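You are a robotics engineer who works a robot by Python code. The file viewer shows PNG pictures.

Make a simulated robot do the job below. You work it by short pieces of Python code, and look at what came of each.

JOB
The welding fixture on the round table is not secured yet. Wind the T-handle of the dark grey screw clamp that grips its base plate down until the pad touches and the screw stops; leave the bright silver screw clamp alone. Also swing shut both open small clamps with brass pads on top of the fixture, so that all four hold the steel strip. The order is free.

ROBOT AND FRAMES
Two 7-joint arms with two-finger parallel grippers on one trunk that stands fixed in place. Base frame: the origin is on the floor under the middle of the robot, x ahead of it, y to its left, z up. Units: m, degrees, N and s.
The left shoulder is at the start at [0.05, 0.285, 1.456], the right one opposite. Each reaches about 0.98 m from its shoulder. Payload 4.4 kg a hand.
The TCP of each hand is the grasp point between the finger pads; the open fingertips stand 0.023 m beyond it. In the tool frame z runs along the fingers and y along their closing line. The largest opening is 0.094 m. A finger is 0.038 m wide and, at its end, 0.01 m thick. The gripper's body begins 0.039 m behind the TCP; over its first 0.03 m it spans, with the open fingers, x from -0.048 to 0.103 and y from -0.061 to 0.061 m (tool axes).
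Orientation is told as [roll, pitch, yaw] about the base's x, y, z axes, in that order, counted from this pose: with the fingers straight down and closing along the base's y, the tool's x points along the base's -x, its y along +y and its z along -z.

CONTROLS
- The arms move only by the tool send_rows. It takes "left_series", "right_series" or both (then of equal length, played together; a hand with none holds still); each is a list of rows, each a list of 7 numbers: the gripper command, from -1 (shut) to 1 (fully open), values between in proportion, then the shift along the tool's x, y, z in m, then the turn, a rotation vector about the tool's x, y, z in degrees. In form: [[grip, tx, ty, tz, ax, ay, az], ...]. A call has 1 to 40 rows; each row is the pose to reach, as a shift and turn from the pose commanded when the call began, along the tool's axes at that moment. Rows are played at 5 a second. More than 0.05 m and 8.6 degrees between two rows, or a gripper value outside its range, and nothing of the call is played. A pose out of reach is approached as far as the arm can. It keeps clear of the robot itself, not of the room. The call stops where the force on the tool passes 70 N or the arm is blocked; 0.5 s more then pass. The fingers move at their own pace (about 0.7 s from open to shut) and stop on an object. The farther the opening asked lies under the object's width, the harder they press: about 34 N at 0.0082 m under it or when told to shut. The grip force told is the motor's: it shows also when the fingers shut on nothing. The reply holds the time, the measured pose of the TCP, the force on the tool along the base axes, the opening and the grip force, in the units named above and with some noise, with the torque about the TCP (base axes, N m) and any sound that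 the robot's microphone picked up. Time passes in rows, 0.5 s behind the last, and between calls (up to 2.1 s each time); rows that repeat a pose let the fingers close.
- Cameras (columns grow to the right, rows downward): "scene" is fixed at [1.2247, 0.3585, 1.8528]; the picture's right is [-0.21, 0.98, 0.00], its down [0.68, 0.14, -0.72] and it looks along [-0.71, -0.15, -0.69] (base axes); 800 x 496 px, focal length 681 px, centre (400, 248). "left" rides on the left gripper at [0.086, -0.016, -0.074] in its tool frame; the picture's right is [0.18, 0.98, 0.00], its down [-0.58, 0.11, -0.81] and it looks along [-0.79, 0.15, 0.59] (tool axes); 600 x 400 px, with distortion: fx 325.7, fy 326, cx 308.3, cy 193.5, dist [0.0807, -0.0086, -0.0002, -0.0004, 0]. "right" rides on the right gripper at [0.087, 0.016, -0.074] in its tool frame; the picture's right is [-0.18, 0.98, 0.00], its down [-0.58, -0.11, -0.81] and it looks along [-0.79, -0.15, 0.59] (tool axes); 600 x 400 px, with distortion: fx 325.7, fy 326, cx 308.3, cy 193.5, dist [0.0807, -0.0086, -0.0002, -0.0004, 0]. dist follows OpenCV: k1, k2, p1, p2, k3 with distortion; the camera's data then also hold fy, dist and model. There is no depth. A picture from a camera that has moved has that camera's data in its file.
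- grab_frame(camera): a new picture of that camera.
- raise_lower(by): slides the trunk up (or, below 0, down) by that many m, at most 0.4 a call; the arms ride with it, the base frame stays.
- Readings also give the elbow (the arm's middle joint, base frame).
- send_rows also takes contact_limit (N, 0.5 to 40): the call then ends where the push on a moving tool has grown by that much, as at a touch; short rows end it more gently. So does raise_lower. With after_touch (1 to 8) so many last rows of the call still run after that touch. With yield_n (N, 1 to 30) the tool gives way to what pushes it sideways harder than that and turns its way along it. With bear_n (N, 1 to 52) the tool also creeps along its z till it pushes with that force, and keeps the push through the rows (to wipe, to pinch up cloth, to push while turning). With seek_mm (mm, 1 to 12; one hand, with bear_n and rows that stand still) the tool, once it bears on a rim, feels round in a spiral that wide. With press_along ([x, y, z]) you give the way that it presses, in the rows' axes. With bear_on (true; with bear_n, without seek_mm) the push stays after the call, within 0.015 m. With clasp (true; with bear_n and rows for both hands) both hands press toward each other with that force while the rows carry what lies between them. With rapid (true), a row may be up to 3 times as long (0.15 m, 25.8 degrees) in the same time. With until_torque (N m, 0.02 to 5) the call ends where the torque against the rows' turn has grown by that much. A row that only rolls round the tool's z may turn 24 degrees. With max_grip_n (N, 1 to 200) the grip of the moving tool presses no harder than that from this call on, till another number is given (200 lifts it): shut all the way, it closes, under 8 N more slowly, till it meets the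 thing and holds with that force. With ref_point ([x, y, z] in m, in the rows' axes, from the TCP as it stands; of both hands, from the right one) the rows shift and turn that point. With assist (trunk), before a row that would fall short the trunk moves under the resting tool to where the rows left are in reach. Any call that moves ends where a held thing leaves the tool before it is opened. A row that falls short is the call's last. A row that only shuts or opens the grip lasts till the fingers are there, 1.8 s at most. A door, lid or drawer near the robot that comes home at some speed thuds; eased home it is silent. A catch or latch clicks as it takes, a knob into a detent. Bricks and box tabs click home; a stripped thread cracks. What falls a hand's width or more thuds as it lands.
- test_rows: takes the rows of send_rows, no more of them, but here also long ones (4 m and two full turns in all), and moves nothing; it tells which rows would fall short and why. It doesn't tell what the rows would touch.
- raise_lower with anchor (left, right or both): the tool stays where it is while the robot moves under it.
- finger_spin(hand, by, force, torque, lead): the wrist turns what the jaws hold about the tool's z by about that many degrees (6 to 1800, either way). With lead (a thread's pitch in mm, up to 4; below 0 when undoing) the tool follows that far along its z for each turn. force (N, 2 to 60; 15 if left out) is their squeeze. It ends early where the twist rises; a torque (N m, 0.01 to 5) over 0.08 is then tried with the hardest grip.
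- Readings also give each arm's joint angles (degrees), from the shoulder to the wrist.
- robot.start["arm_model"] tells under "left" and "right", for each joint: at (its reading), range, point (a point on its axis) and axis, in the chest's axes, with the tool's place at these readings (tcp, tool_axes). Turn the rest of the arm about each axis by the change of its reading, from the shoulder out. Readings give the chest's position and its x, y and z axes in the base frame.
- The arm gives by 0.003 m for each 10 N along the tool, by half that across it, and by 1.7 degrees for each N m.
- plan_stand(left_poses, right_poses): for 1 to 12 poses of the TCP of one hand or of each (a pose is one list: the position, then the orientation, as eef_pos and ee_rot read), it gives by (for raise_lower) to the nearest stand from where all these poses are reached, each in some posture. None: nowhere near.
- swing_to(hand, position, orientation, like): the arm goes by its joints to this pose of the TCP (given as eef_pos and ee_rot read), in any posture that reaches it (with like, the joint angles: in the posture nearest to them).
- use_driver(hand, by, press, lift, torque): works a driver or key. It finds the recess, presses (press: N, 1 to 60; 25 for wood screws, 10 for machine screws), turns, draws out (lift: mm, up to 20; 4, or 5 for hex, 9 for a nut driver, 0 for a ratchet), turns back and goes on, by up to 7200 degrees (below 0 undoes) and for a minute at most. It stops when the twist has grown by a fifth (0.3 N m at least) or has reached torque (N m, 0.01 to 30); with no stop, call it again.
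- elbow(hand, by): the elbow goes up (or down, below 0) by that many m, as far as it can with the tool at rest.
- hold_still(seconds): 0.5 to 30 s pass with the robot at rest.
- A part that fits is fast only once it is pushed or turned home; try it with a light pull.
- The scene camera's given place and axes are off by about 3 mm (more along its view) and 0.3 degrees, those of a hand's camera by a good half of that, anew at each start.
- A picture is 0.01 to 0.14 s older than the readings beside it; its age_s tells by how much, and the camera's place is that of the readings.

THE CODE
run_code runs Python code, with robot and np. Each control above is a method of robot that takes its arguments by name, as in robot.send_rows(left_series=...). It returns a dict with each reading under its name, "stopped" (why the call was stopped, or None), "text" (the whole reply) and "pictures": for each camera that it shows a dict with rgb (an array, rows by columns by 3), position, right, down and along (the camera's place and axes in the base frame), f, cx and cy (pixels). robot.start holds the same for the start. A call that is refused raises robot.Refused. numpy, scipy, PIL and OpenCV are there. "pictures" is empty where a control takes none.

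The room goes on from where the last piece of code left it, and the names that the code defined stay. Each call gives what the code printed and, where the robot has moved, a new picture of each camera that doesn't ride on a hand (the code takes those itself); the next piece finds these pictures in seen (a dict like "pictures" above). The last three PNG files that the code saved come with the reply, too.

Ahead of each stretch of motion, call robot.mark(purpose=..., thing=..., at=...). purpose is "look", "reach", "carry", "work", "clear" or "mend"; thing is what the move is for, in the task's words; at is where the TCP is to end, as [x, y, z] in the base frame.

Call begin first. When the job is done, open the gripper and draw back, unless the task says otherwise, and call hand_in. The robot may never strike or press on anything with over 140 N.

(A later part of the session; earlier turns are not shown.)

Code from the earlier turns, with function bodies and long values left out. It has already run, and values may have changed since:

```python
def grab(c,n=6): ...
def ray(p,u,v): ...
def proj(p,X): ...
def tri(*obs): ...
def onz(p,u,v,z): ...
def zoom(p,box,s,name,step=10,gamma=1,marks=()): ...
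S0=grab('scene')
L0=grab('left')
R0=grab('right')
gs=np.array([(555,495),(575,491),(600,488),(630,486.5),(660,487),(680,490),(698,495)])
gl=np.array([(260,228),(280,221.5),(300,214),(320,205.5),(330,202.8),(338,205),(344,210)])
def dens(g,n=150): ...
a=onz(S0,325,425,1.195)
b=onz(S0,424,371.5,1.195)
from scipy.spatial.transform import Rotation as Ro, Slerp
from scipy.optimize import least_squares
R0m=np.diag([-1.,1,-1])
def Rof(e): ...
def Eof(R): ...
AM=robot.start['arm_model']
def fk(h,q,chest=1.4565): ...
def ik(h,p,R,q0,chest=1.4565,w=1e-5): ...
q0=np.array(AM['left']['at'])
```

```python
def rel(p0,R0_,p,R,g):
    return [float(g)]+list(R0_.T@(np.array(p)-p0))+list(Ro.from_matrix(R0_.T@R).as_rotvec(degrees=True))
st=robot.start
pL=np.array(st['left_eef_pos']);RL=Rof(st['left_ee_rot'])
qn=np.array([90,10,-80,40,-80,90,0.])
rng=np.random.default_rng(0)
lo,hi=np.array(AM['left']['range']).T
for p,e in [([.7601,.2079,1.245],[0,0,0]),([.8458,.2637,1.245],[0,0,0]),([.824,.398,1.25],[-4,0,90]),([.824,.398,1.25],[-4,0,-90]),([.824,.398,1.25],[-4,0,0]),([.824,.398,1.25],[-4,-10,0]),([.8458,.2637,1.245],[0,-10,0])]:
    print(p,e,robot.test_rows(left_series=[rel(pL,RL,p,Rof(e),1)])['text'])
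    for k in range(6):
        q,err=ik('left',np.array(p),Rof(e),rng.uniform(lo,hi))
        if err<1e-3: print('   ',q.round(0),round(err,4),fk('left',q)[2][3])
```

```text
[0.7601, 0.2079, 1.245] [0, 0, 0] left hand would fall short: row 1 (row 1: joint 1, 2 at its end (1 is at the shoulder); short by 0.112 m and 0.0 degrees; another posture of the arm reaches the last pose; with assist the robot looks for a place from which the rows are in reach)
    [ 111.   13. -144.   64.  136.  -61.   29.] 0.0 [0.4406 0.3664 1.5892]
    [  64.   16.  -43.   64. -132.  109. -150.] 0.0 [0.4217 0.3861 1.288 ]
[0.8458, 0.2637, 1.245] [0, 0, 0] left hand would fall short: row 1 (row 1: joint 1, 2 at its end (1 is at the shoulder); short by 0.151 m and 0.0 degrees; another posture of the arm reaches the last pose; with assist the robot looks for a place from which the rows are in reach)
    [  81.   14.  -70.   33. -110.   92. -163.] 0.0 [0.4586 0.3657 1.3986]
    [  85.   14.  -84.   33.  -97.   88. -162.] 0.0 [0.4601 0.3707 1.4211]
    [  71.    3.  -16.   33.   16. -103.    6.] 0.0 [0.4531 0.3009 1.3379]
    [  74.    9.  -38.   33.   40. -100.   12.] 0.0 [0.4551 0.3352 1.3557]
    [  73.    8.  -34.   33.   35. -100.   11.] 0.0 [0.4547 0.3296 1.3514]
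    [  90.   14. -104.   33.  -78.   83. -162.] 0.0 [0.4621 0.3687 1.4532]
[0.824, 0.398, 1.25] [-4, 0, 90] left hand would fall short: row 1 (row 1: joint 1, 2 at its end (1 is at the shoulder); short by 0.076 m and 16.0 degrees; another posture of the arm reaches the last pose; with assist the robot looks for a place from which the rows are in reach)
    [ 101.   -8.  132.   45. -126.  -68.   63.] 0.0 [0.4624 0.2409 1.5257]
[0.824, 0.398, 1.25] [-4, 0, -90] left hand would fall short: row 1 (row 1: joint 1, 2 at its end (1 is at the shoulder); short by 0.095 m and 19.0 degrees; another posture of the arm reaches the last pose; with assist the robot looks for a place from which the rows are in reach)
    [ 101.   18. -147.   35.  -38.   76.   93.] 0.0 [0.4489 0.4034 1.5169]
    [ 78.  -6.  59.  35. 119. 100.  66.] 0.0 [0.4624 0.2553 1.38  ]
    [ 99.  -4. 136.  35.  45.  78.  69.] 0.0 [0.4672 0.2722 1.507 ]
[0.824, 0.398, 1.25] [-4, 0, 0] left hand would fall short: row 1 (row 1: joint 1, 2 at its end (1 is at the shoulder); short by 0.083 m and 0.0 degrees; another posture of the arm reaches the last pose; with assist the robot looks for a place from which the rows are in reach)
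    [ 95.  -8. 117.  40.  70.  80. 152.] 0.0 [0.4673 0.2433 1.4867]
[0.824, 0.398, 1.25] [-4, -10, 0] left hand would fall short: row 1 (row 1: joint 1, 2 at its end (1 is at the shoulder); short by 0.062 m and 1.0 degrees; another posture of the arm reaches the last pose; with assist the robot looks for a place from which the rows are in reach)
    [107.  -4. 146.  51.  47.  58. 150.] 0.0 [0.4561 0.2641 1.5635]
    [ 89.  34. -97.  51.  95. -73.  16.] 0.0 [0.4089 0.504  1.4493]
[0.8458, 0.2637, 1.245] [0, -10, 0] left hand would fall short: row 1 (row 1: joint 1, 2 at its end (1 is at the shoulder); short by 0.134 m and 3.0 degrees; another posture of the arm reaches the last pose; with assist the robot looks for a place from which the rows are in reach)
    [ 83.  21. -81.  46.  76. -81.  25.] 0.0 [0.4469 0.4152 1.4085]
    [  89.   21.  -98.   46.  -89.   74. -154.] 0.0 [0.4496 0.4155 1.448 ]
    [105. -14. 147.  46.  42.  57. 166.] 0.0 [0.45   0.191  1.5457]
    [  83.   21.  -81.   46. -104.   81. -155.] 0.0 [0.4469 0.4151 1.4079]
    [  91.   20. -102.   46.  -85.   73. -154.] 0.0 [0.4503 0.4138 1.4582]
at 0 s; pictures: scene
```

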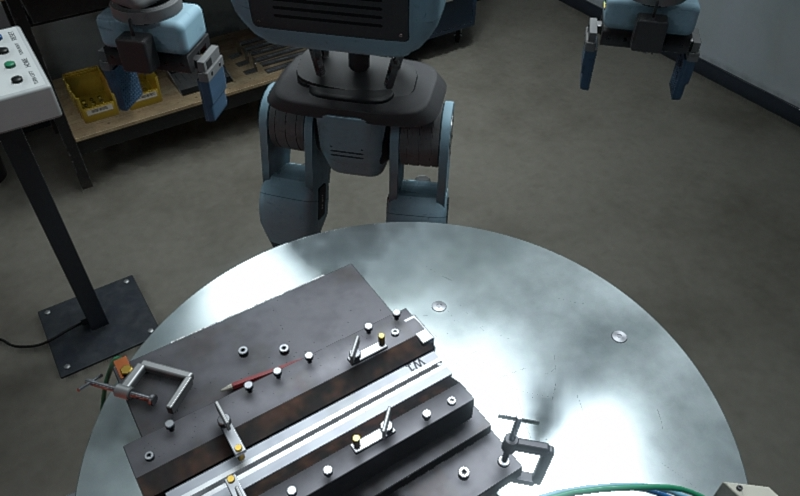

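```python
qn=np.array([90,30,-100,64,100,-80,30.])
pre=np.array([.755,.208,1.32])
for qq in [qn,np.array([80,30,-80,64,80,-90,30.])]:
    q1,err=ik('left',pre,Rof([0,0,1]),qq);print(q1,err)
    for t in np.linspace(0,1,11):
        a,b,pts=fk('left',q0+(q1-q0)*t);print(round(t,1),a,Eof(b).round(0),pts[3])
```

```text
[  97.5733   25.4277 -100.3349   65.9788   99.1225  -86.3847   40.6436] 4.396264083999729e-07
0.0 [0.4568 0.4795 1.4497] [-0.  0.  0.] [0.1004 0.66   1.6399]
0.1 [0.4567 0.544  1.4265] [-8. -1. 11.] [0.0675 0.6863 1.5809]
0.2 [0.4632 0.5826 1.3836] [-16.   0.  18.] [0.0581 0.7014 1.5146]
0.3 [0.4831 0.5906 1.3311] [-23.   4.  22.] [0.0733 0.7048 1.45  ]
0.4 [0.5174 0.568  1.2808] [-28.   8.  22.] [0.1108 0.6965 1.3953]
0.5 [0.5617 0.5195 1.243 ] [-31.  11.  19.] [0.1658 0.677  1.358 ]
0.6 [0.6091 0.4535 1.2232] [-31.  13.  15.] [0.2312 0.647  1.3428]
0.7 [0.6534 0.3804 1.2222] [-28.  12.  10.] [0.2986 0.6076 1.352 ]
0.8 [0.6919 0.3104 1.2383] [-21.  10.   6.] [0.3597 0.5602 1.3847]
0.9 [0.7251 0.2516 1.2704] [-12.   6.   3.] [0.407  0.5063 1.4373]
1.0 [0.755 0.208 1.32 ] [-0.  0.  1.] [0.4348 0.4476 1.504 ]
[ 85.9063  25.3119 -78.42    65.9789  82.5552 -97.4319  40.8071] 4.198092142445436e-07
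0.0 [0.4568 0.4795 1.4497] [-0.  0.  0.] [0.1004 0.66   1.6399]
0.1 [0.4588 0.5449 1.4324] [-6. -2. 10.] [0.0699 0.6861 1.5811]
0.2 [0.465  0.5887 1.3959] [-12.  -1.  17.] [0.0604 0.7012 1.5156]
0.3 [0.4824 0.6058 1.348 ] [-18.   1.  22.] [0.0727 0.7048 1.4506]
0.4 [0.5136 0.5947 1.2992] [-22.   4.  23.] [0.1057 0.697  1.3933]
0.5 [0.5561 0.5576 1.2595] [-25.   7.  21.] [0.1555 0.6779 1.3501]
0.6 [0.6045 0.4998 1.2356] [-25.   9.  18.] [0.2165 0.6482 1.3256]
0.7 [0.6525 0.4285 1.2307] [-23.   9.  13.] [0.2821 0.609  1.3225]
0.8 [0.695  0.3517 1.2445] [-18.   8.   9.] [0.3452 0.5613 1.3411]
0.9 [0.7293 0.2765 1.2749] [-10.   5.   5.] [0.3988 0.5068 1.3792]
1.0 [0.755 0.208 1.32 ] [-0. -0.  1.] [0.4373 0.4469 1.4327]
at 0 s; pictures: none, as the robot has not moved
```

```python
for pre in [[.72,.22,1.40],[.68,.26,1.42],[.74,.21,1.37]]:
  for qq in [qn,np.array([80,30,-80,64,80,-90,30.]),np.array([70,30,-60,64,70,-100,30.])]:
    q1,err=ik('left',np.array(pre),Rof([0,0,1]),qq)
    T=np.array([fk('left',q0+(q1-q0)*t)[0] for t in np.linspace(0,1,21)])
    d=np.array(pre)-T[0];d/=np.linalg.norm(d)
    dev=np.linalg.norm(np.cross(T-T[0],d),axis=1).max()
    print(pre,q1.round(0),round(err,4),'low',T[T[:,2].argmin()],'dev',dev)
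```

```text
[0.72, 0.22, 1.4] [104.  30. -98.  73. 102. -92.  44.] 0.0 low [0.5953 0.4528 1.2815] dev 0.17670689667767847
[0.72, 0.22, 1.4] [  91.   29.  -76.   73.   87. -104.   45.] 0.0 low [0.5884 0.4952 1.2905] dev 0.1824384701974375
[0.72, 0.22, 1.4] [  81.   26.  -58.   73.   73. -114.   43.] 0.0 low [0.6081 0.4902 1.2922] dev 0.18932219960501243
[0.68, 0.26, 1.42] [106.  38. -98.  83. 102. -94.  45.] 0.0 low [0.5677 0.4633 1.3118] dev 0.14920653235283823
[0.68, 0.26, 1.42] [  92.   37.  -75.   83.   89. -106.   47.] 0.0 low [0.5593 0.5005 1.3201] dev 0.1526284549883738
[0.68, 0.26, 1.42] [  82.   33.  -59.   83.   79. -115.   46.] 0.0 low [0.576  0.4932 1.322 ] dev 0.15659291194229316
[0.74, 0.21, 1.37] [101.  27. -99.  69. 101. -90.  42.] 0.0 low [0.6052 0.4519 1.2562] dev 0.19281672732208566
[0.74, 0.21, 1.37] [  89.   27.  -77.   69.   85. -101.   43.] 0.0 low [0.6234 0.463  1.265 ] dev 0.1994673604283222
[0.74, 0.21, 1.37] [  80.   23.  -60.   69.   71. -111.   41.] 0.0 low [0.6208 0.4913 1.2679] dev 0.20740207173585354
at 0 s; pictures: none, as the robot has not moved
```

```python
robot.mark(purpose='reach',thing='near open small clamp with brass pad',at=[.760,.208,1.248])
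r=robot.swing_to(hand='left',position=[.72,.22,1.38],orientation=[0,0,1],like=[97,30,-88,73,94,-96,44])
print(r['text'])
L1=grab('left');zoom(L1,(0,0,600,260),3,'a.png',step=20,gamma=.8)
```

```text
t: 4.8
left_eef_pos: [0.7198, 0.2206, 1.381]
left_ee_rot: [-0.2, 0.2, 1.0]
left_contact_force: [-0.2, 0.5, -0.1]
left_ft_torque: [-0.01, -0.02, -0.04]
left_finger_gap: 0.094
left_grasp_force: 0.1
left_joint angles: [94.6, 30.5, -85.4, 74.0, 92.3, -97.8, 44.9]
left_elbow: [0.4198, 0.4808, 1.4867]
right_eef_pos: [0.6219, -0.0308, 1.4546]
right_ee_rot: [-0.1, 0.1, 0.0]
right_contact_force: [0.2, 0.3, 0.6]
right_ft_torque: [0.01, -0.01, -0.01]
right_finger_gap: 0.094
right_grasp_force: 0.0
right_joint angles: [100.5, 16.3, -82.5, 82.1, -81.3, 101.6, -112.6]
right_elbow: [0.4479, -0.3859, 1.5307]
trunk travel left (down, up): [-0.536, 0.028]
chest position: [-0.0012, -0.0014, 1.4565]
chest axes: [[1.0, 0.0, 0.0], [0.0, 1.0, 0.0001], [0.0, -0.0001, 1.0]]
at 5 s; pictures: scene, a.png
```

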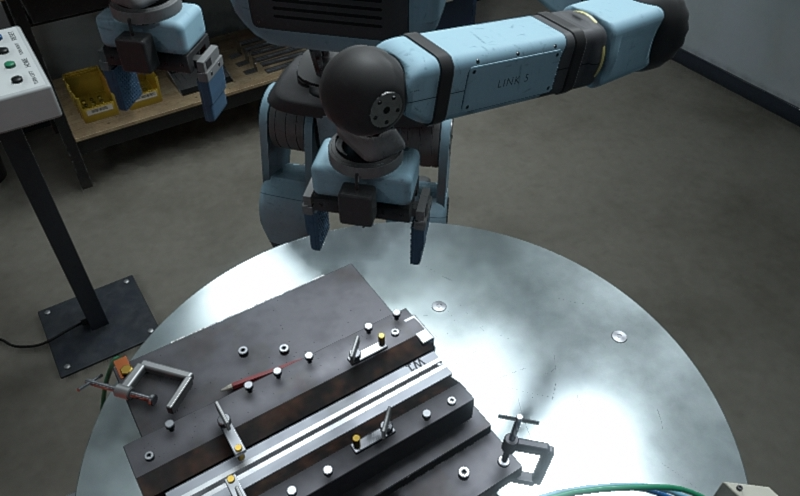

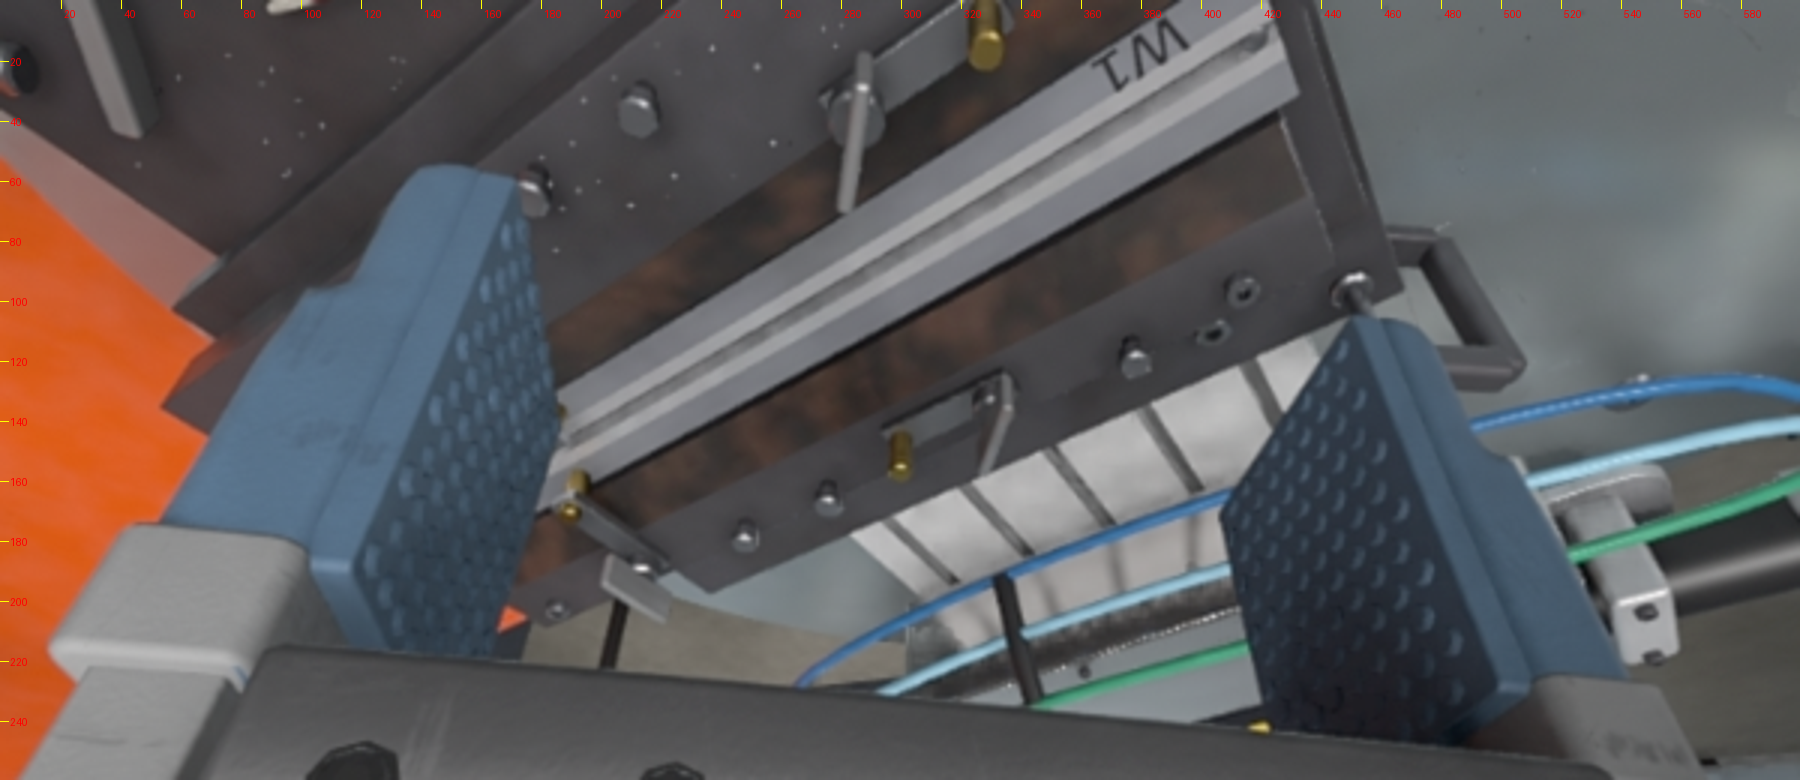

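```python
mk=[[.7454,.2073,1.2364],[.7748,.2085,1.2364],[.831,.2634,1.2364],[.8607,.264,1.2364],[.7343,.2325,1.2303],[.8705,.2376,1.2303]]
zoom(L1,(255,0,355,85),12,'a.png',gamma=.8,marks=mk)
zoom(L1,(280,105,360,175),14,'b.png',gamma=.8,marks=mk)
zoom(L1,(170,145,240,215),14,'c.png',gamma=.8,marks=mk)
print({k:v for k,v in L1.items() if k!='rgb'})
```

```text
{'position': array([0.6338, 0.2016, 1.4553]), 'right': array([-0.2026,  0.9792, -0.0028]), 'down': array([0.5824, 0.1229, 0.8036]), 'along': array([ 0.7873,  0.1612, -0.5952]), 'f': 325.7, 'cx': 308.3, 'cy': 193.5, 'fy': 326.0, 'dist': array([ 0.0807, -0.0086, -0.0002, -0.0004,  0.    ]), 'model': 'radial', 'age_s': 0.111}
at 5 s; pictures: a.png, b.png, c.png
```

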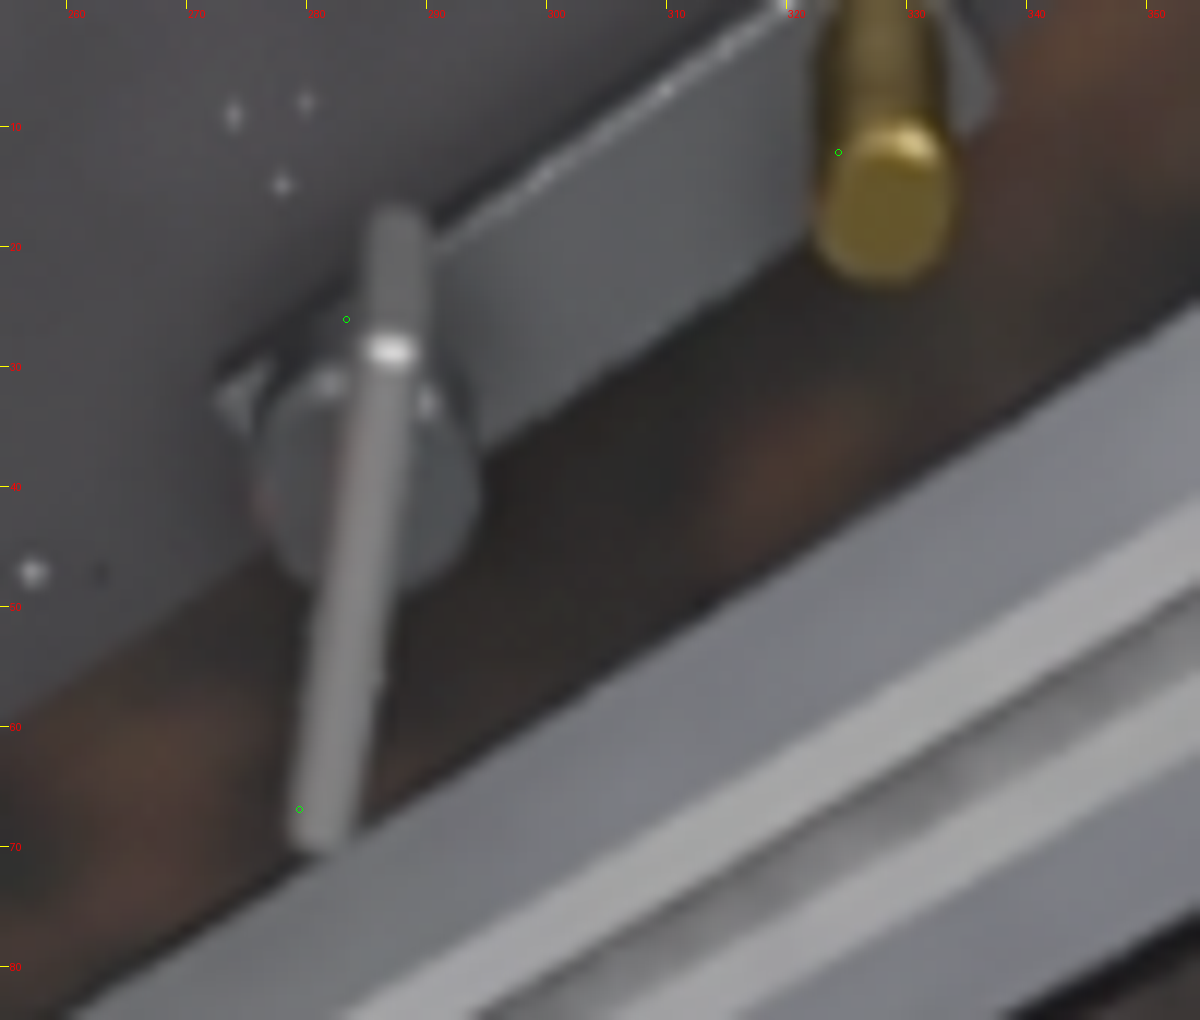

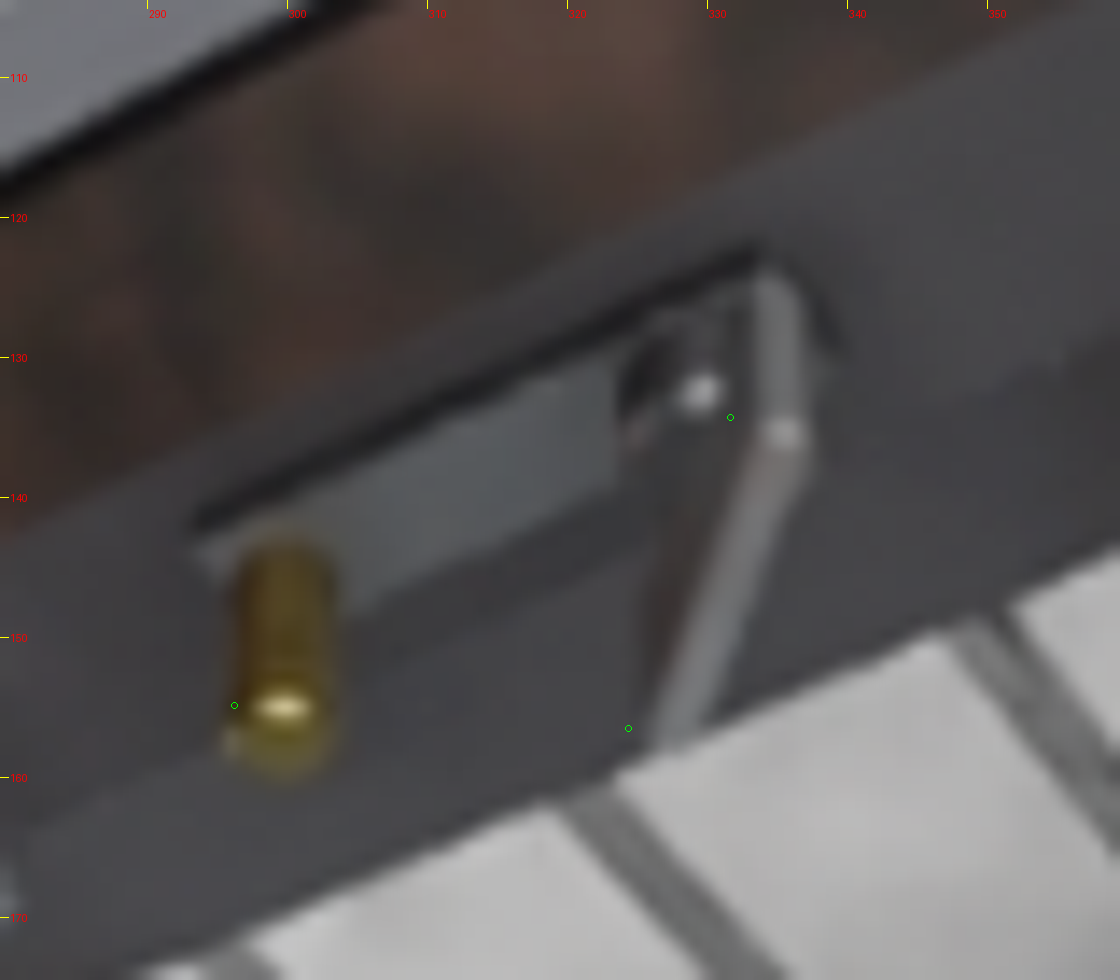

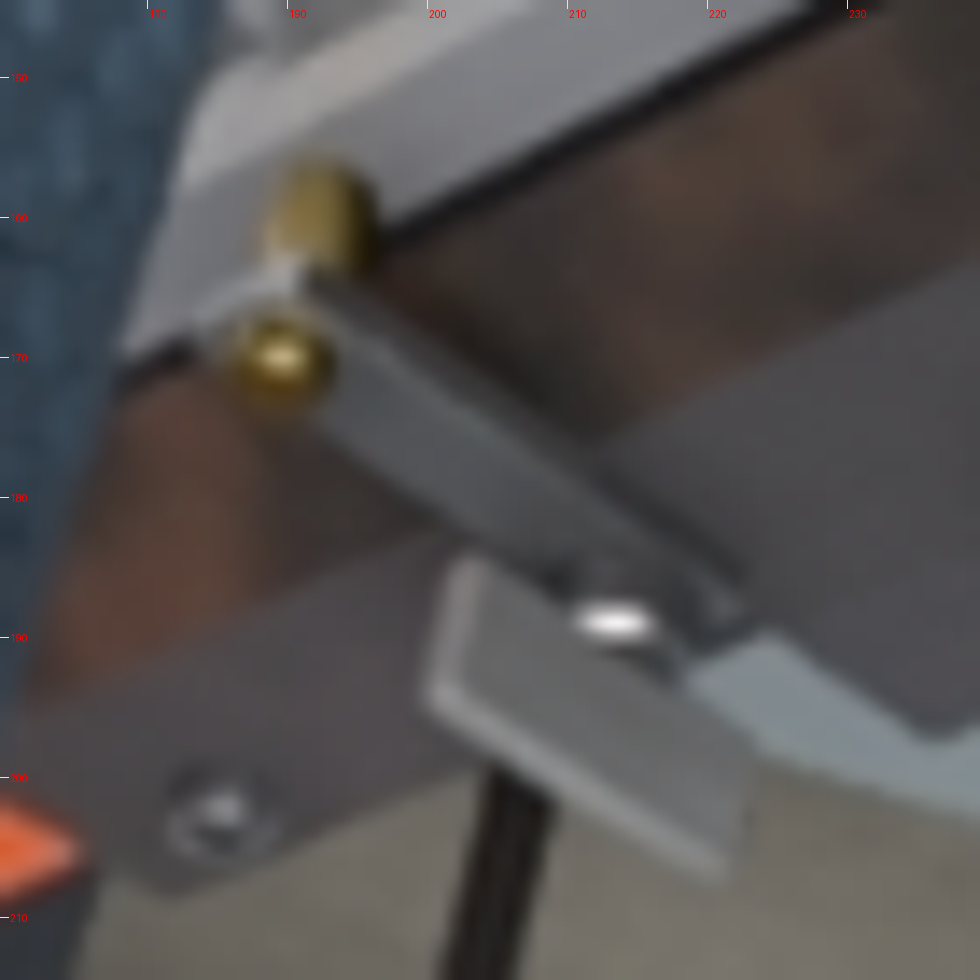

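```python
print('A1',tri((S0,357.5,335.3),(L1,287,28.8)))
print('A2',tri((S0,352,355.5),(L1,281.3,69.5)))
print('Abr',tri((S0,381,334.8),(L1,328.3,17)))
print('B1',tri((S0,388.8,406),(L1,335.4,135.5)))
print('B2',tri((S0,383,430.5),(L1,327.5,158)))
print('Bbr',tri((S0,355.8,437.3),(L1,299.5,157)))
print('bolt L-L',tri((L0,26,161.5),(L1,212.8,39.5)),tri((S0,308.6,355.5),(L1,212.8,39.5)))
print('corner L-L',tri((L0,233.3,171.3),(L1,467,96.5)),tri((S0,521.3,465.5),(L1,467,96.5)))
for z in (1.22,1.222,1.224): print(onz(L1,287.5,17,z),onz(L1,334.8,124,z))
```

```text
A1 (array([0.7462, 0.2088, 1.2377]), [array([1. , 0.1]), array([-1.7,  0.1])])
A2 (array([0.7758, 0.2095, 1.2378]), [array([0.5, 0.1]), array([-0.8,  0. ])])
Abr (array([0.7359, 0.2342, 1.2327]), [array([ 1.1, -0. ]), array([-1.9,  0.1])])
B1 (array([0.8311, 0.2652, 1.2375]), [array([ 1.5, -0.1]), array([-1.8,  0.1])])
B2 (array([0.8611, 0.2656, 1.2377]), [array([ 1.5, -0. ]), array([-1.5,  0.1])])
Bbr (array([0.8713, 0.2395, 1.2322]), [array([1.6, 0.1]), array([-1.6,  0.1])])
bolt L-L (array([0.7723, 0.159 , 1.2227]), [array([0.4, 0.3]), array([-0.4, -0.6])]) (array([0.7741, 0.1574, 1.2211]), [array([1.3, 0.3]), array([-2.1,  0. ])])
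corner L-L (array([0.8211, 0.414 , 1.1574]), [array([-0., -0.]), array([-0. ,  0.1])]) (array([0.8228, 0.4134, 1.1553]), [array([ 1.5, -0.6]), array([-2. ,  0.1])])
[0.7471 0.2097 1.22  ] [0.8326 0.2675 1.22  ]
[0.7462 0.2096 1.222 ] [0.8309 0.2669 1.222 ]
[0.7452 0.2096 1.224 ] [0.8292 0.2664 1.224 ]
at 5 s; pictures: none, as the robot has not moved
```

```python
def G(gap): return float(np.clip(2*gap/.094-1,-1,1))
cmd={'p':np.array([.72,.22,1.38]),'R':Rof([0,0,1]),'g':1.}
def show(r):
    print('t',r['t'],'stopped',r['stopped'])
    print('\n'.join(l for l in r['text'].split('\n') if not l.startswith(('right_','chest a','trunk','t:'))))
def sync(r):
    cmd['p']=np.array(r['left_eef_pos']);cmd['R']=Rof(r['left_ee_rot'])
def play(poses,test=False,**kw):
    rows=[rel(cmd['p'],cmd['R'],p,R,g) for p,R,g in poses]
    if test: print(robot.test_rows(left_series=rows)['text']);return
    r=robot.send_rows(left_series=rows,**kw)
    cmd['p'],cmd['R'],cmd['g']=np.array(poses[-1][0]),poses[-1][1],poses[-1][2]
    if r['stopped']: sync(r)
    return r
def line(p,R,g,n,ease=True):
    t=np.arange(1,n+1)/n
    if ease: t=.5*t+.5*(3*t*t-2*t**3)
    w=Ro.from_matrix(cmd['R'].T@R).as_rotvec()
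    return [(cmd['p']+(np.array(p)-cmd['p'])*s,cmd['R']@Ro.from_rotvec(w*s).as_matrix(),g) for s in t]
def curve(ctrl,R,g,n):
    from math import comb
    C=[cmd['p']]+[np.array(c) for c in ctrl];k=len(C)-1
    t=np.arange(1,n+1)/n;t=.5*t+.5*(3*t*t-2*t**3)
    w=Ro.from_matrix(cmd['R'].T@R).as_rotvec()
    return [(sum(comb(k,i)*s**i*(1-s)**(k-i)*C[i] for i in range(k+1)),cmd['R']@Ro.from_rotvec(w*s).as_matrix(),g) for s in t]
A=np.array([.7608,.2098,1.2485])
r=play(curve([[.7608,.2098,1.33],[.7608,.2098,1.272]],Rof([0,0,1]),G(.018),7));show(r)
L2=grab('left');zoom(L2,(180,0,440,240),5,'a.png',step=20,gamma=.8,marks=[[.7458,.2095,1.2377],[.7758,.2101,1.2377]])
S2=grab('scene');zoom(S2,(300,260,420,380),9,'b.png')
```

```text
t 6.5 stopped None
left_eef_pos: [0.7608, 0.21, 1.2719]
left_ee_rot: [-0.2, 0.1, 1.1]
left_contact_force: [0.7, -0.8, -0.1]
left_ft_torque: [-0.02, 0.0, -0.01]
left_finger_gap: 0.0178
left_grasp_force: 0.0
left_joint angles: [87.0, 25.4, -87.8, 64.5, 87.3, -89.6, 40.1]
left_elbow: [0.4381, 0.4482, 1.4388]
left joints allow a turn about the tool's z of: [210.0, -130.0]
chest position: [0.0009, -0.0002, 1.4573]
at 6 s; pictures: scene, a.png, b.png
```

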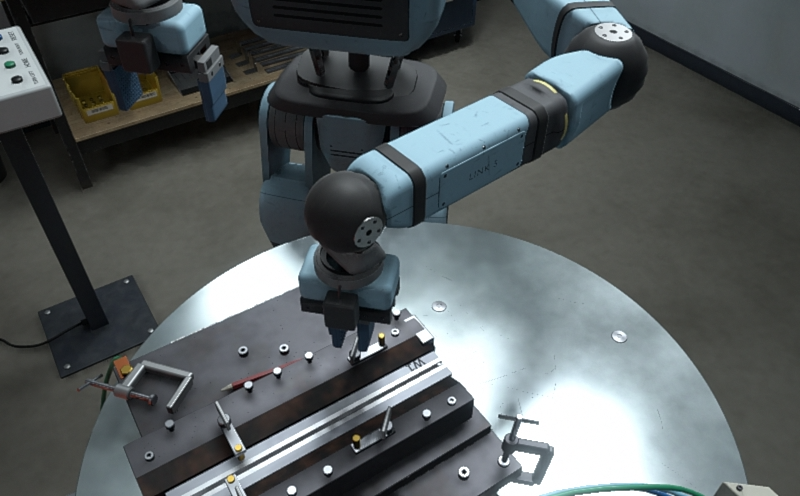

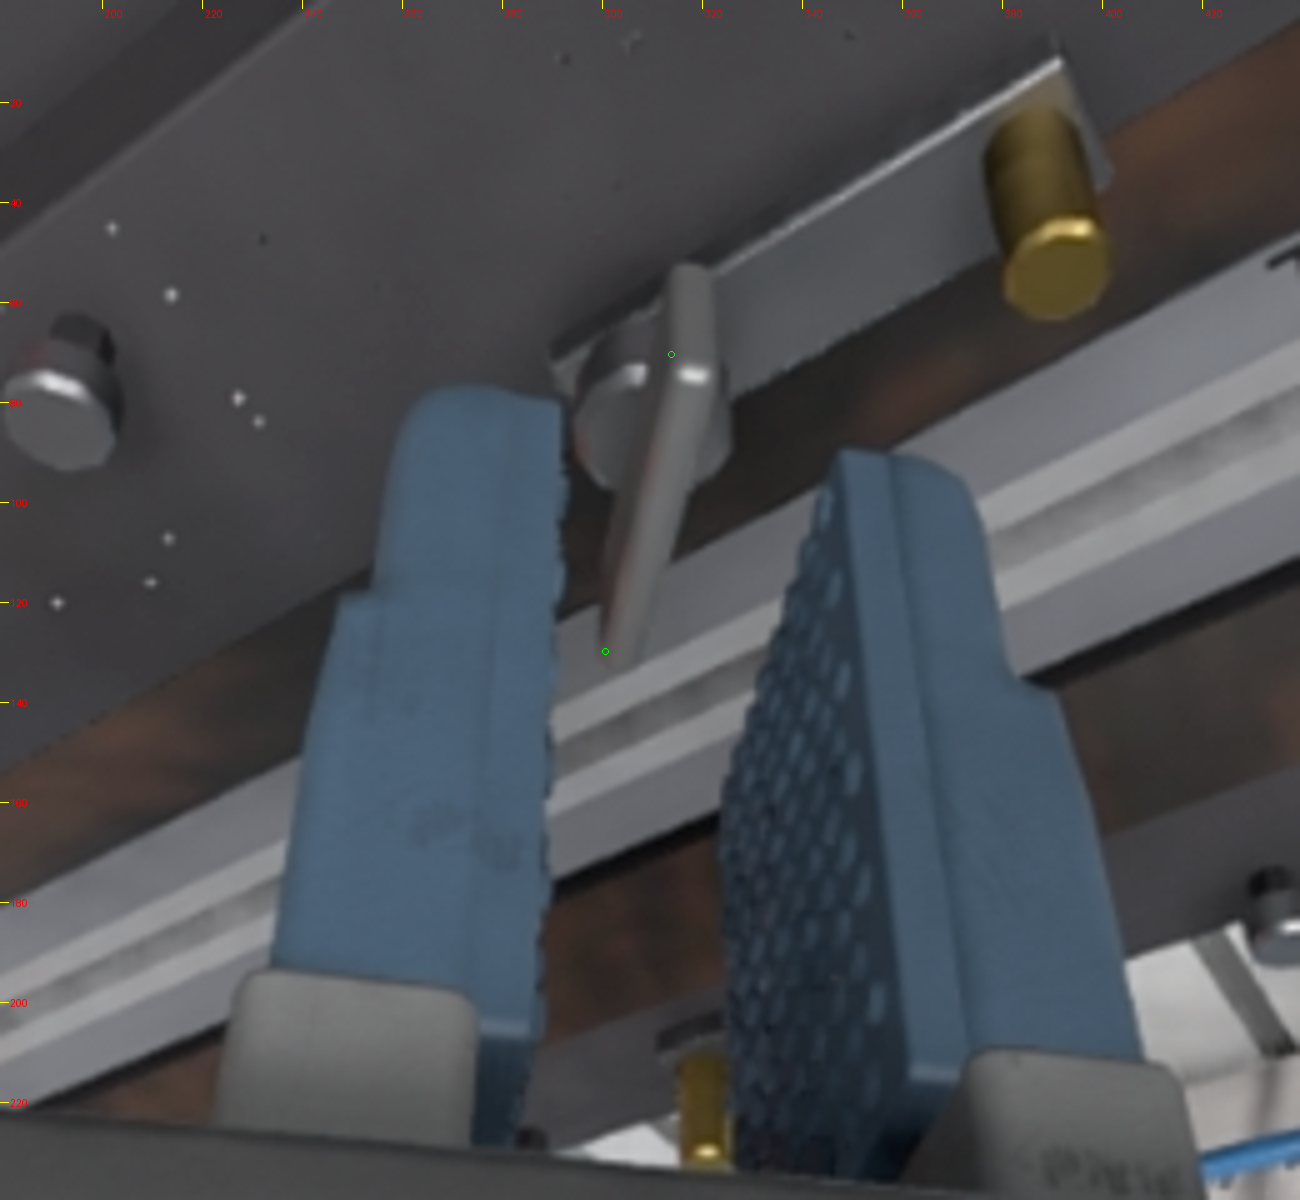

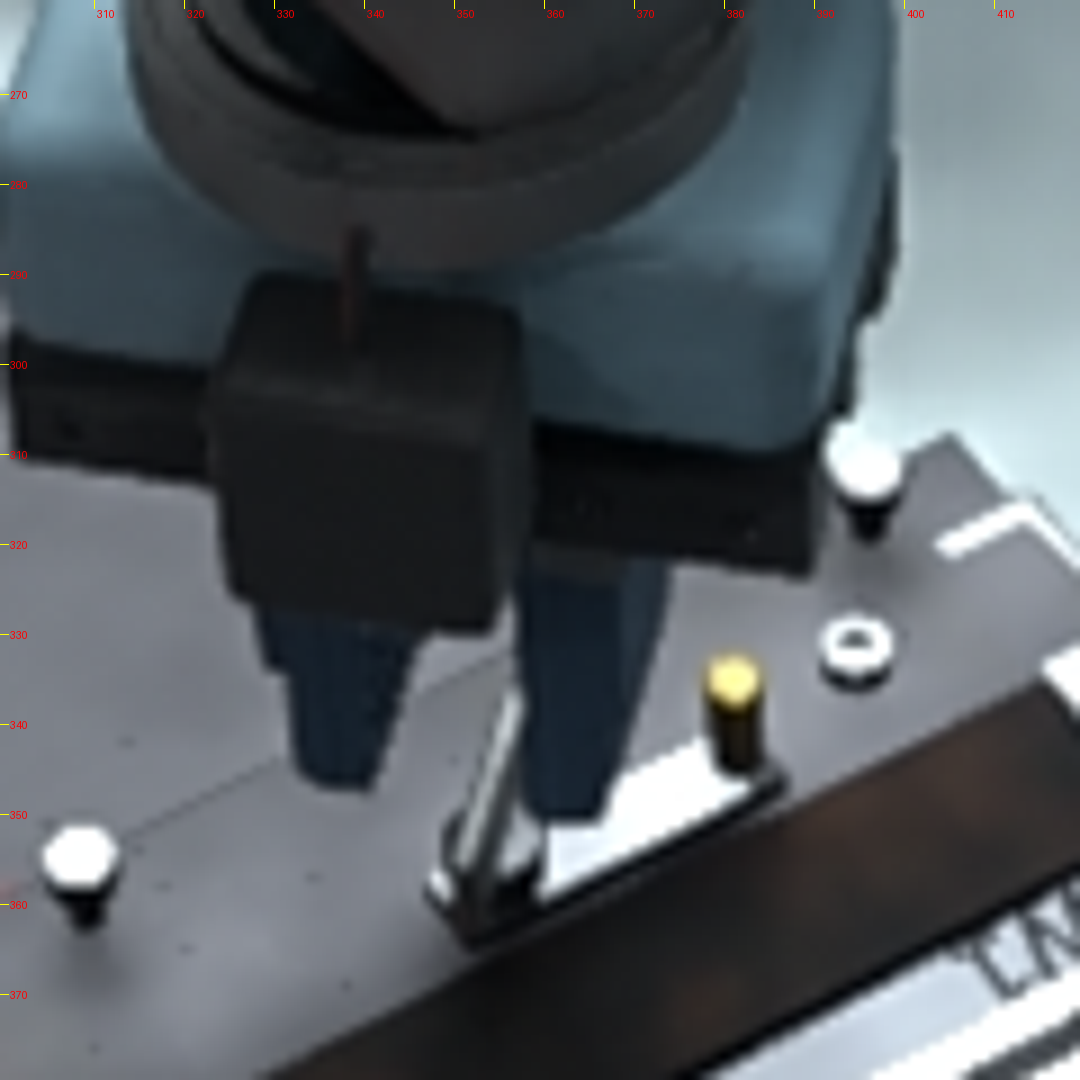

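```python
p=np.array(r['left_eef_pos']);R=Rof(r['left_ee_rot'])
for uv in [(292,80),(347.5,89.5),(324.5,155)]:
    print('tip in tool',R.T@(onz(L2,*uv,p[2]-.023)-p))
for uv in [(341,347.3),(358.5,350.5)]:
    print('tip in tool scene',R.T@(onz(S2,*uv,p[2]-.023)-p))
print('cam in tool',R.T@(L2['position']-p))
print('A1',tri((L2,318,74.3),(L1,287,28.8)),tri((L2,318,74.3),(S0,357.5,335.3)))
print('A2',tri((L2,303,132.5),(L1,281.3,69.5)),tri((L2,303,132.5),(S0,352,355.5)))
print('Abr',tri((L2,391,54),(L1,328.3,17)),tri((L2,391,54),(S0,381,334.8)))
print(onz(L2,318,74.3,1.238),onz(L2,303,132.5,1.2385))
for z in (1.222,1.223,1.224):print(onz(L2,317.5,52.5,z),onz(L2,310,86,z))
```

```text
tip in tool [ 0.0171 -0.0084  0.0231]
tip in tool [0.017  0.0116 0.023 ]
tip in tool [-0.0174  0.0112  0.0229]
tip in tool scene [-0.0145 -0.0135  0.023 ]
tip in tool scene [-0.0152  0.0067  0.023 ]
cam in tool [ 0.0858 -0.0156 -0.0759]
A1 (array([0.7404, 0.2096, 1.2482]), [array([-0.4,  0.3]), array([ 0.2, -0.2])]) (array([0.7469, 0.2096, 1.2388]), [array([-4.6,  0.4]), array([ 1.5, -0. ])])
A2 (array([0.7711, 0.2101, 1.2446]), [array([-0.7,  0.2]), array([ 0.4, -0.1])]) (array([0.7764, 0.2102, 1.2389]), [array([-2.4,  0.2]), array([1. , 0.1])])
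Abr (array([0.7324, 0.2342, 1.2402]), [array([ 0.5, -0.8]), array([-0.2,  0.5])]) (array([0.7365, 0.2348, 1.2342]), [array([-4.9,  0.6]), array([ 1.5, -0.3])])
[0.7469 0.2114 1.238 ] [0.7764 0.2113 1.2385]
[0.7477 0.2116 1.222 ] [0.7637 0.2119 1.222 ]
[0.7472 0.2114 1.223 ] [0.763  0.2117 1.223 ]
[0.7466 0.2113 1.224 ] [0.7623 0.2116 1.224 ]
at 6 s; pictures: none, as the robot has not moved
```

```python
A=np.array([.7617,.2103,1.2485])
r=play(line(A,Rof([0,0,.5]),G(.018),4,ease=False),contact_limit=6);show(r)
if not r['stopped']:
    r=play([(A,cmd['R'],-1)]*3);show(r)
L3=grab('left');zoom(L3,(180,0,480,240),4,'a.png',step=20,gamma=.8)
```

```text
t 7.9 stopped None
left_eef_pos: [0.7617, 0.2095, 1.2485]
left_ee_rot: [-0.2, 0.0, 0.6]
left_contact_force: [-0.5, 0.9, -0.1]
left_ft_torque: [-0.02, -0.01, 0.0]
left_finger_gap: 0.0178
left_grasp_force: 0.1
left_joint angles: [85.2, 25.0, -87.9, 63.8, 86.2, -88.0, 39.3]
left_elbow: [0.4409, 0.4449, 1.4258]
left joints allow a turn about the tool's z of: [210.0, -130.0]
chest position: [0.0006, -0.0002, 1.4573]
t 9.1 stopped None
left_eef_pos: [0.7619, 0.2107, 1.2481]
left_ee_rot: [-0.2, 0.1, 0.1]
left_contact_force: [-0.2, 3.3, 0.8]
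left_mean force: [-0.05, 1.6, 0.2]
left_ft_torque: [0.06, -0.02, -0.32]
left_finger_gap: 0.004
left_grasp_force: 34.5
left_joint angles: [85.2, 25.0, -88.0, 63.7, 86.2, -88.1, 38.8]
left_elbow: [0.4393, 0.4459, 1.425]
left joints allow a turn about the tool's z of: [210.0, -130.0]
chest position: [0.0006, 0.0002, 1.4573]
at 9 s; pictures: scene, a.png
```

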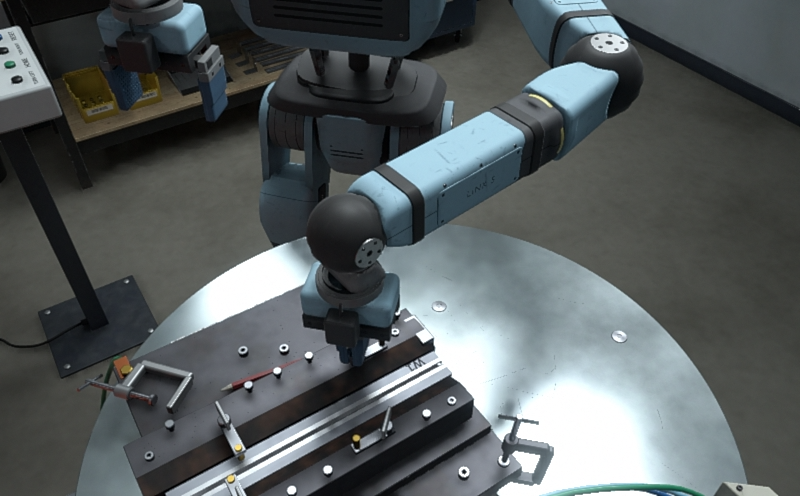

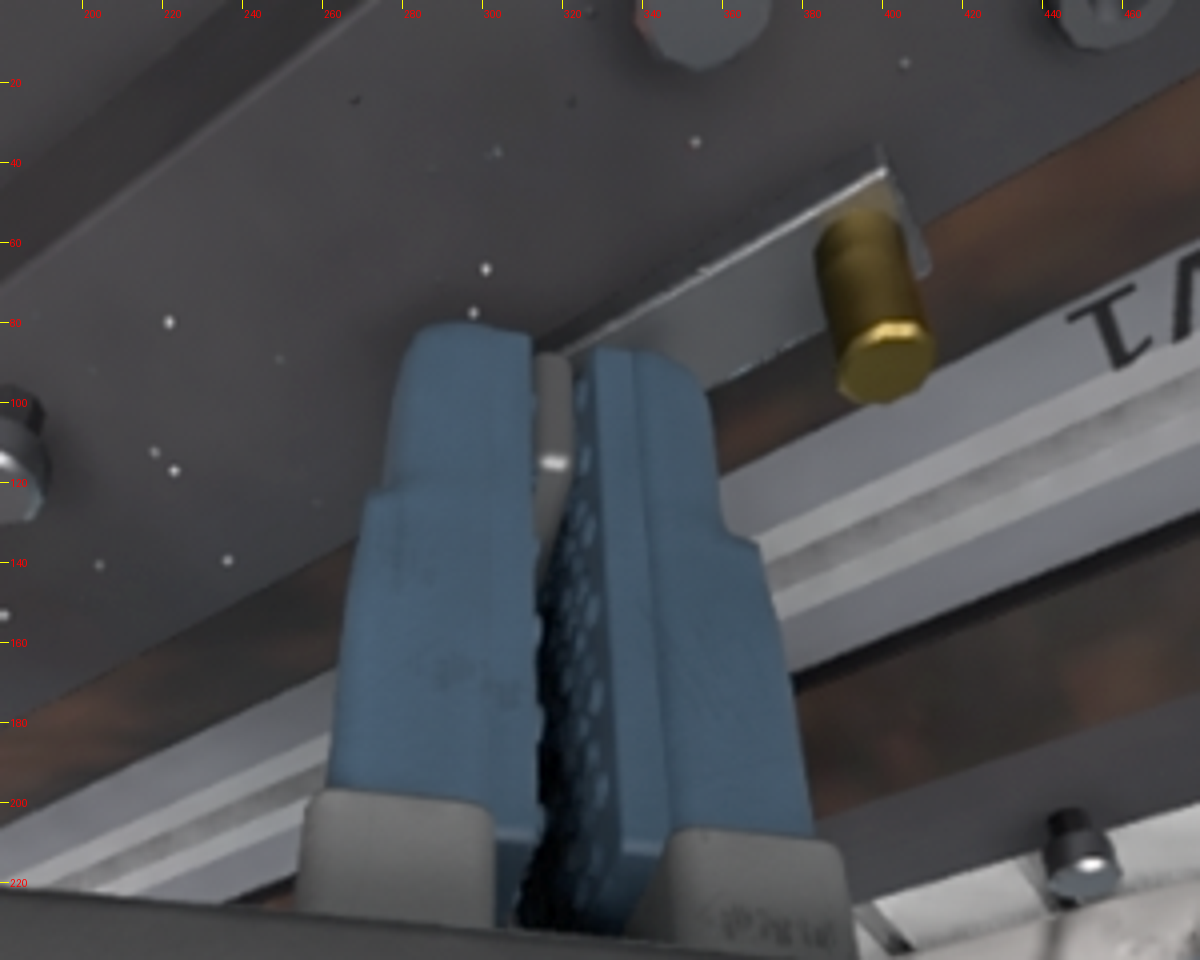

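```python
A=np.array([.7617,.2105,1.2485])
robot.mark(purpose='work',thing='near open small clamp with brass pad',at=list(A))
r=play([(A,Rof([0,0,y]),-1) for y in np.linspace(0,-84,9)[1:]],until_torque=.9);show(r)
L3=grab('left');zoom(L3,(100,0,600,240),3,'a.png',step=20,gamma=.8)
S2=grab('scene');zoom(S2,(300,290,420,410),8,'b.png')
```

```text
t 11.2 stopped None
left_eef_pos: [0.7621, 0.211, 1.2481]
left_ee_rot: [0.0, 0.0, -84.0]
left_contact_force: [-0.1, 1.7, -0.1]
left_ft_torque: [0.04, -0.01, 0.05]
left_finger_gap: 0.004
left_grasp_force: 34.5
left_joint angles: [85.8, 25.0, -89.2, 63.7, 87.0, -87.5, -45.3]
left_elbow: [0.4358, 0.4467, 1.4257]
left joints allow a turn about the tool's z of: [120.0, -220.0]
chest position: [0.0006, 0.0002, 1.4572]
at 11 s; pictures: scene, a.png, b.png
```

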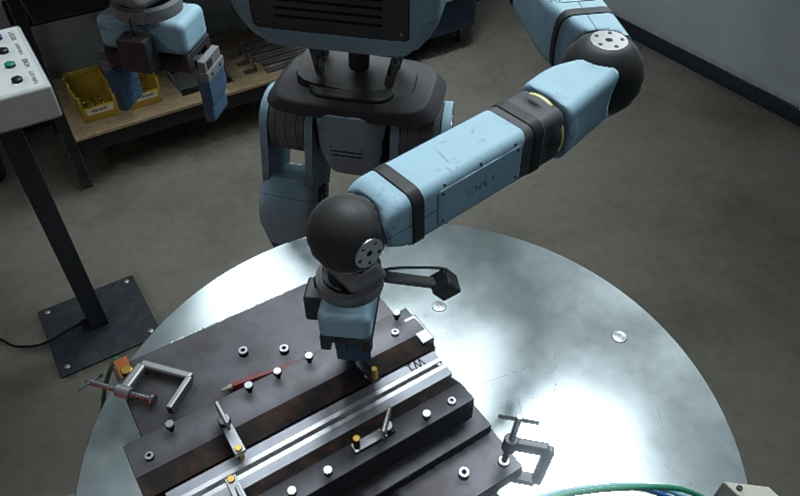

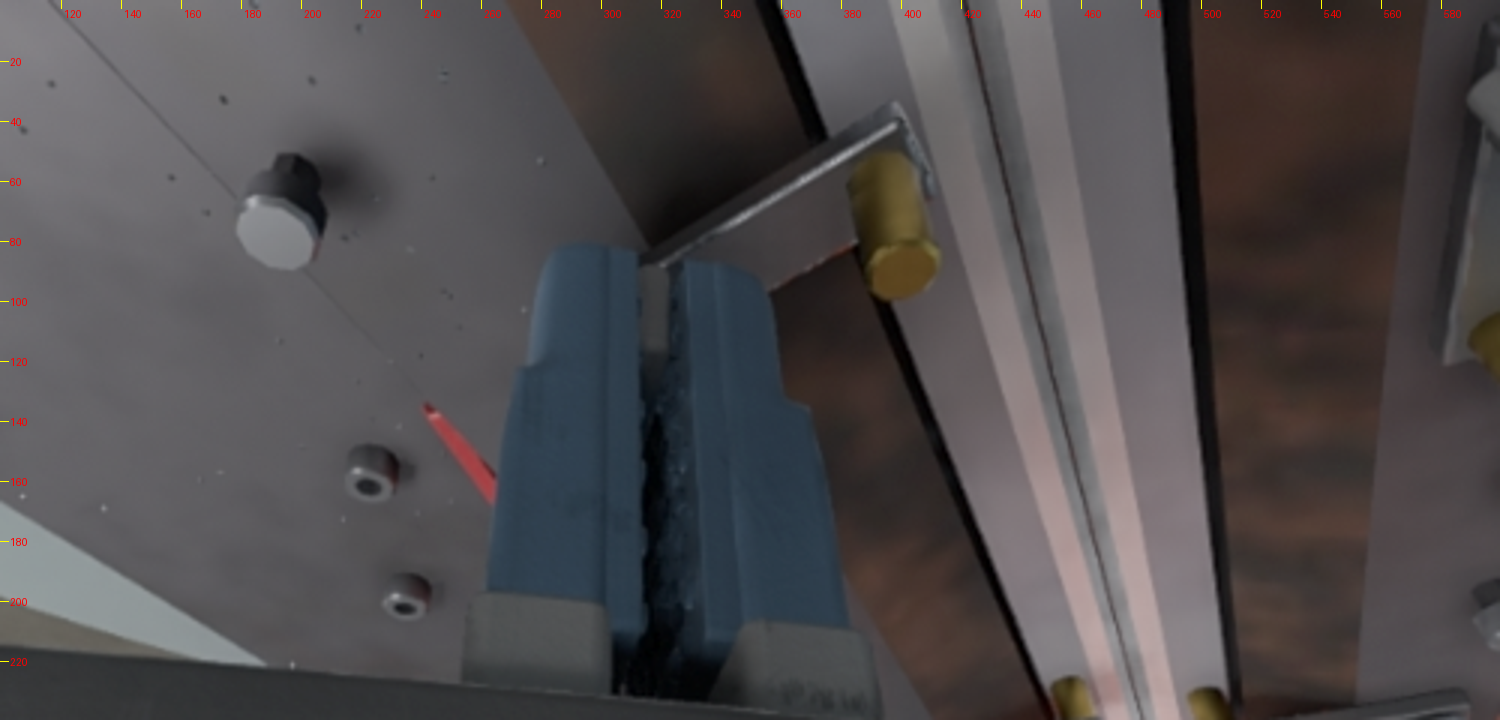

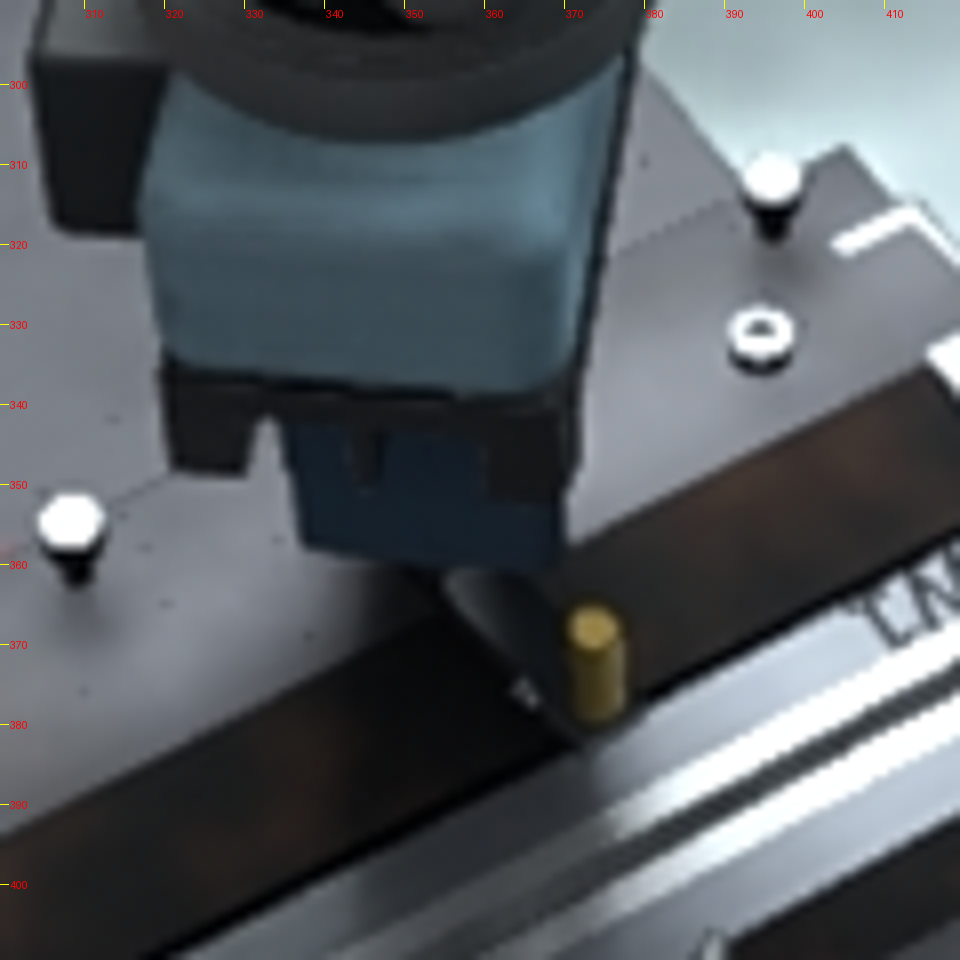

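```python
A=np.array([.7617,.2107,1.2485])
ys=[-89,-95,-101,-107,-113,-119,-124,-128,-131,-133,-134.5,-136,-137,-138,-139]
r=play([(A,Rof([0,0,y]),-1) for y in ys],until_torque=.6);show(r)
L3=grab('left');zoom(L3,(100,0,600,240),3,'a.png',step=20,gamma=.8)
S2=grab('scene');zoom(S2,(300,290,420,410),8,'b.png')
```

```text
t 14.4 stopped stopped in row 14 (left hand): the torque grew by the amount asked; the commanded pose is now the measured one
left_eef_pos: [0.7624, 0.2109, 1.2481]
left_ee_rot: [0.0, 0.0, -135.0]
left_contact_force: [0.5, 0.6, 0.5]
left_ft_torque: [0.0, 0.02, 0.07]
left_finger_gap: 0.004
left_grasp_force: 34.0
left_joint angles: [86.0, 25.1, -89.3, 63.7, 87.2, -87.5, -96.4]
left_elbow: [0.4358, 0.4467, 1.4257]
left joints allow a turn about the tool's z of: [70.0, -270.0]
chest position: [0.0015, 0.001, 1.4558]
heard: click
stopped in row 14 (left hand): the torque grew by the amount asked; the commanded pose is now the measured one
at 14 s; pictures: scene, a.png, b.png
```

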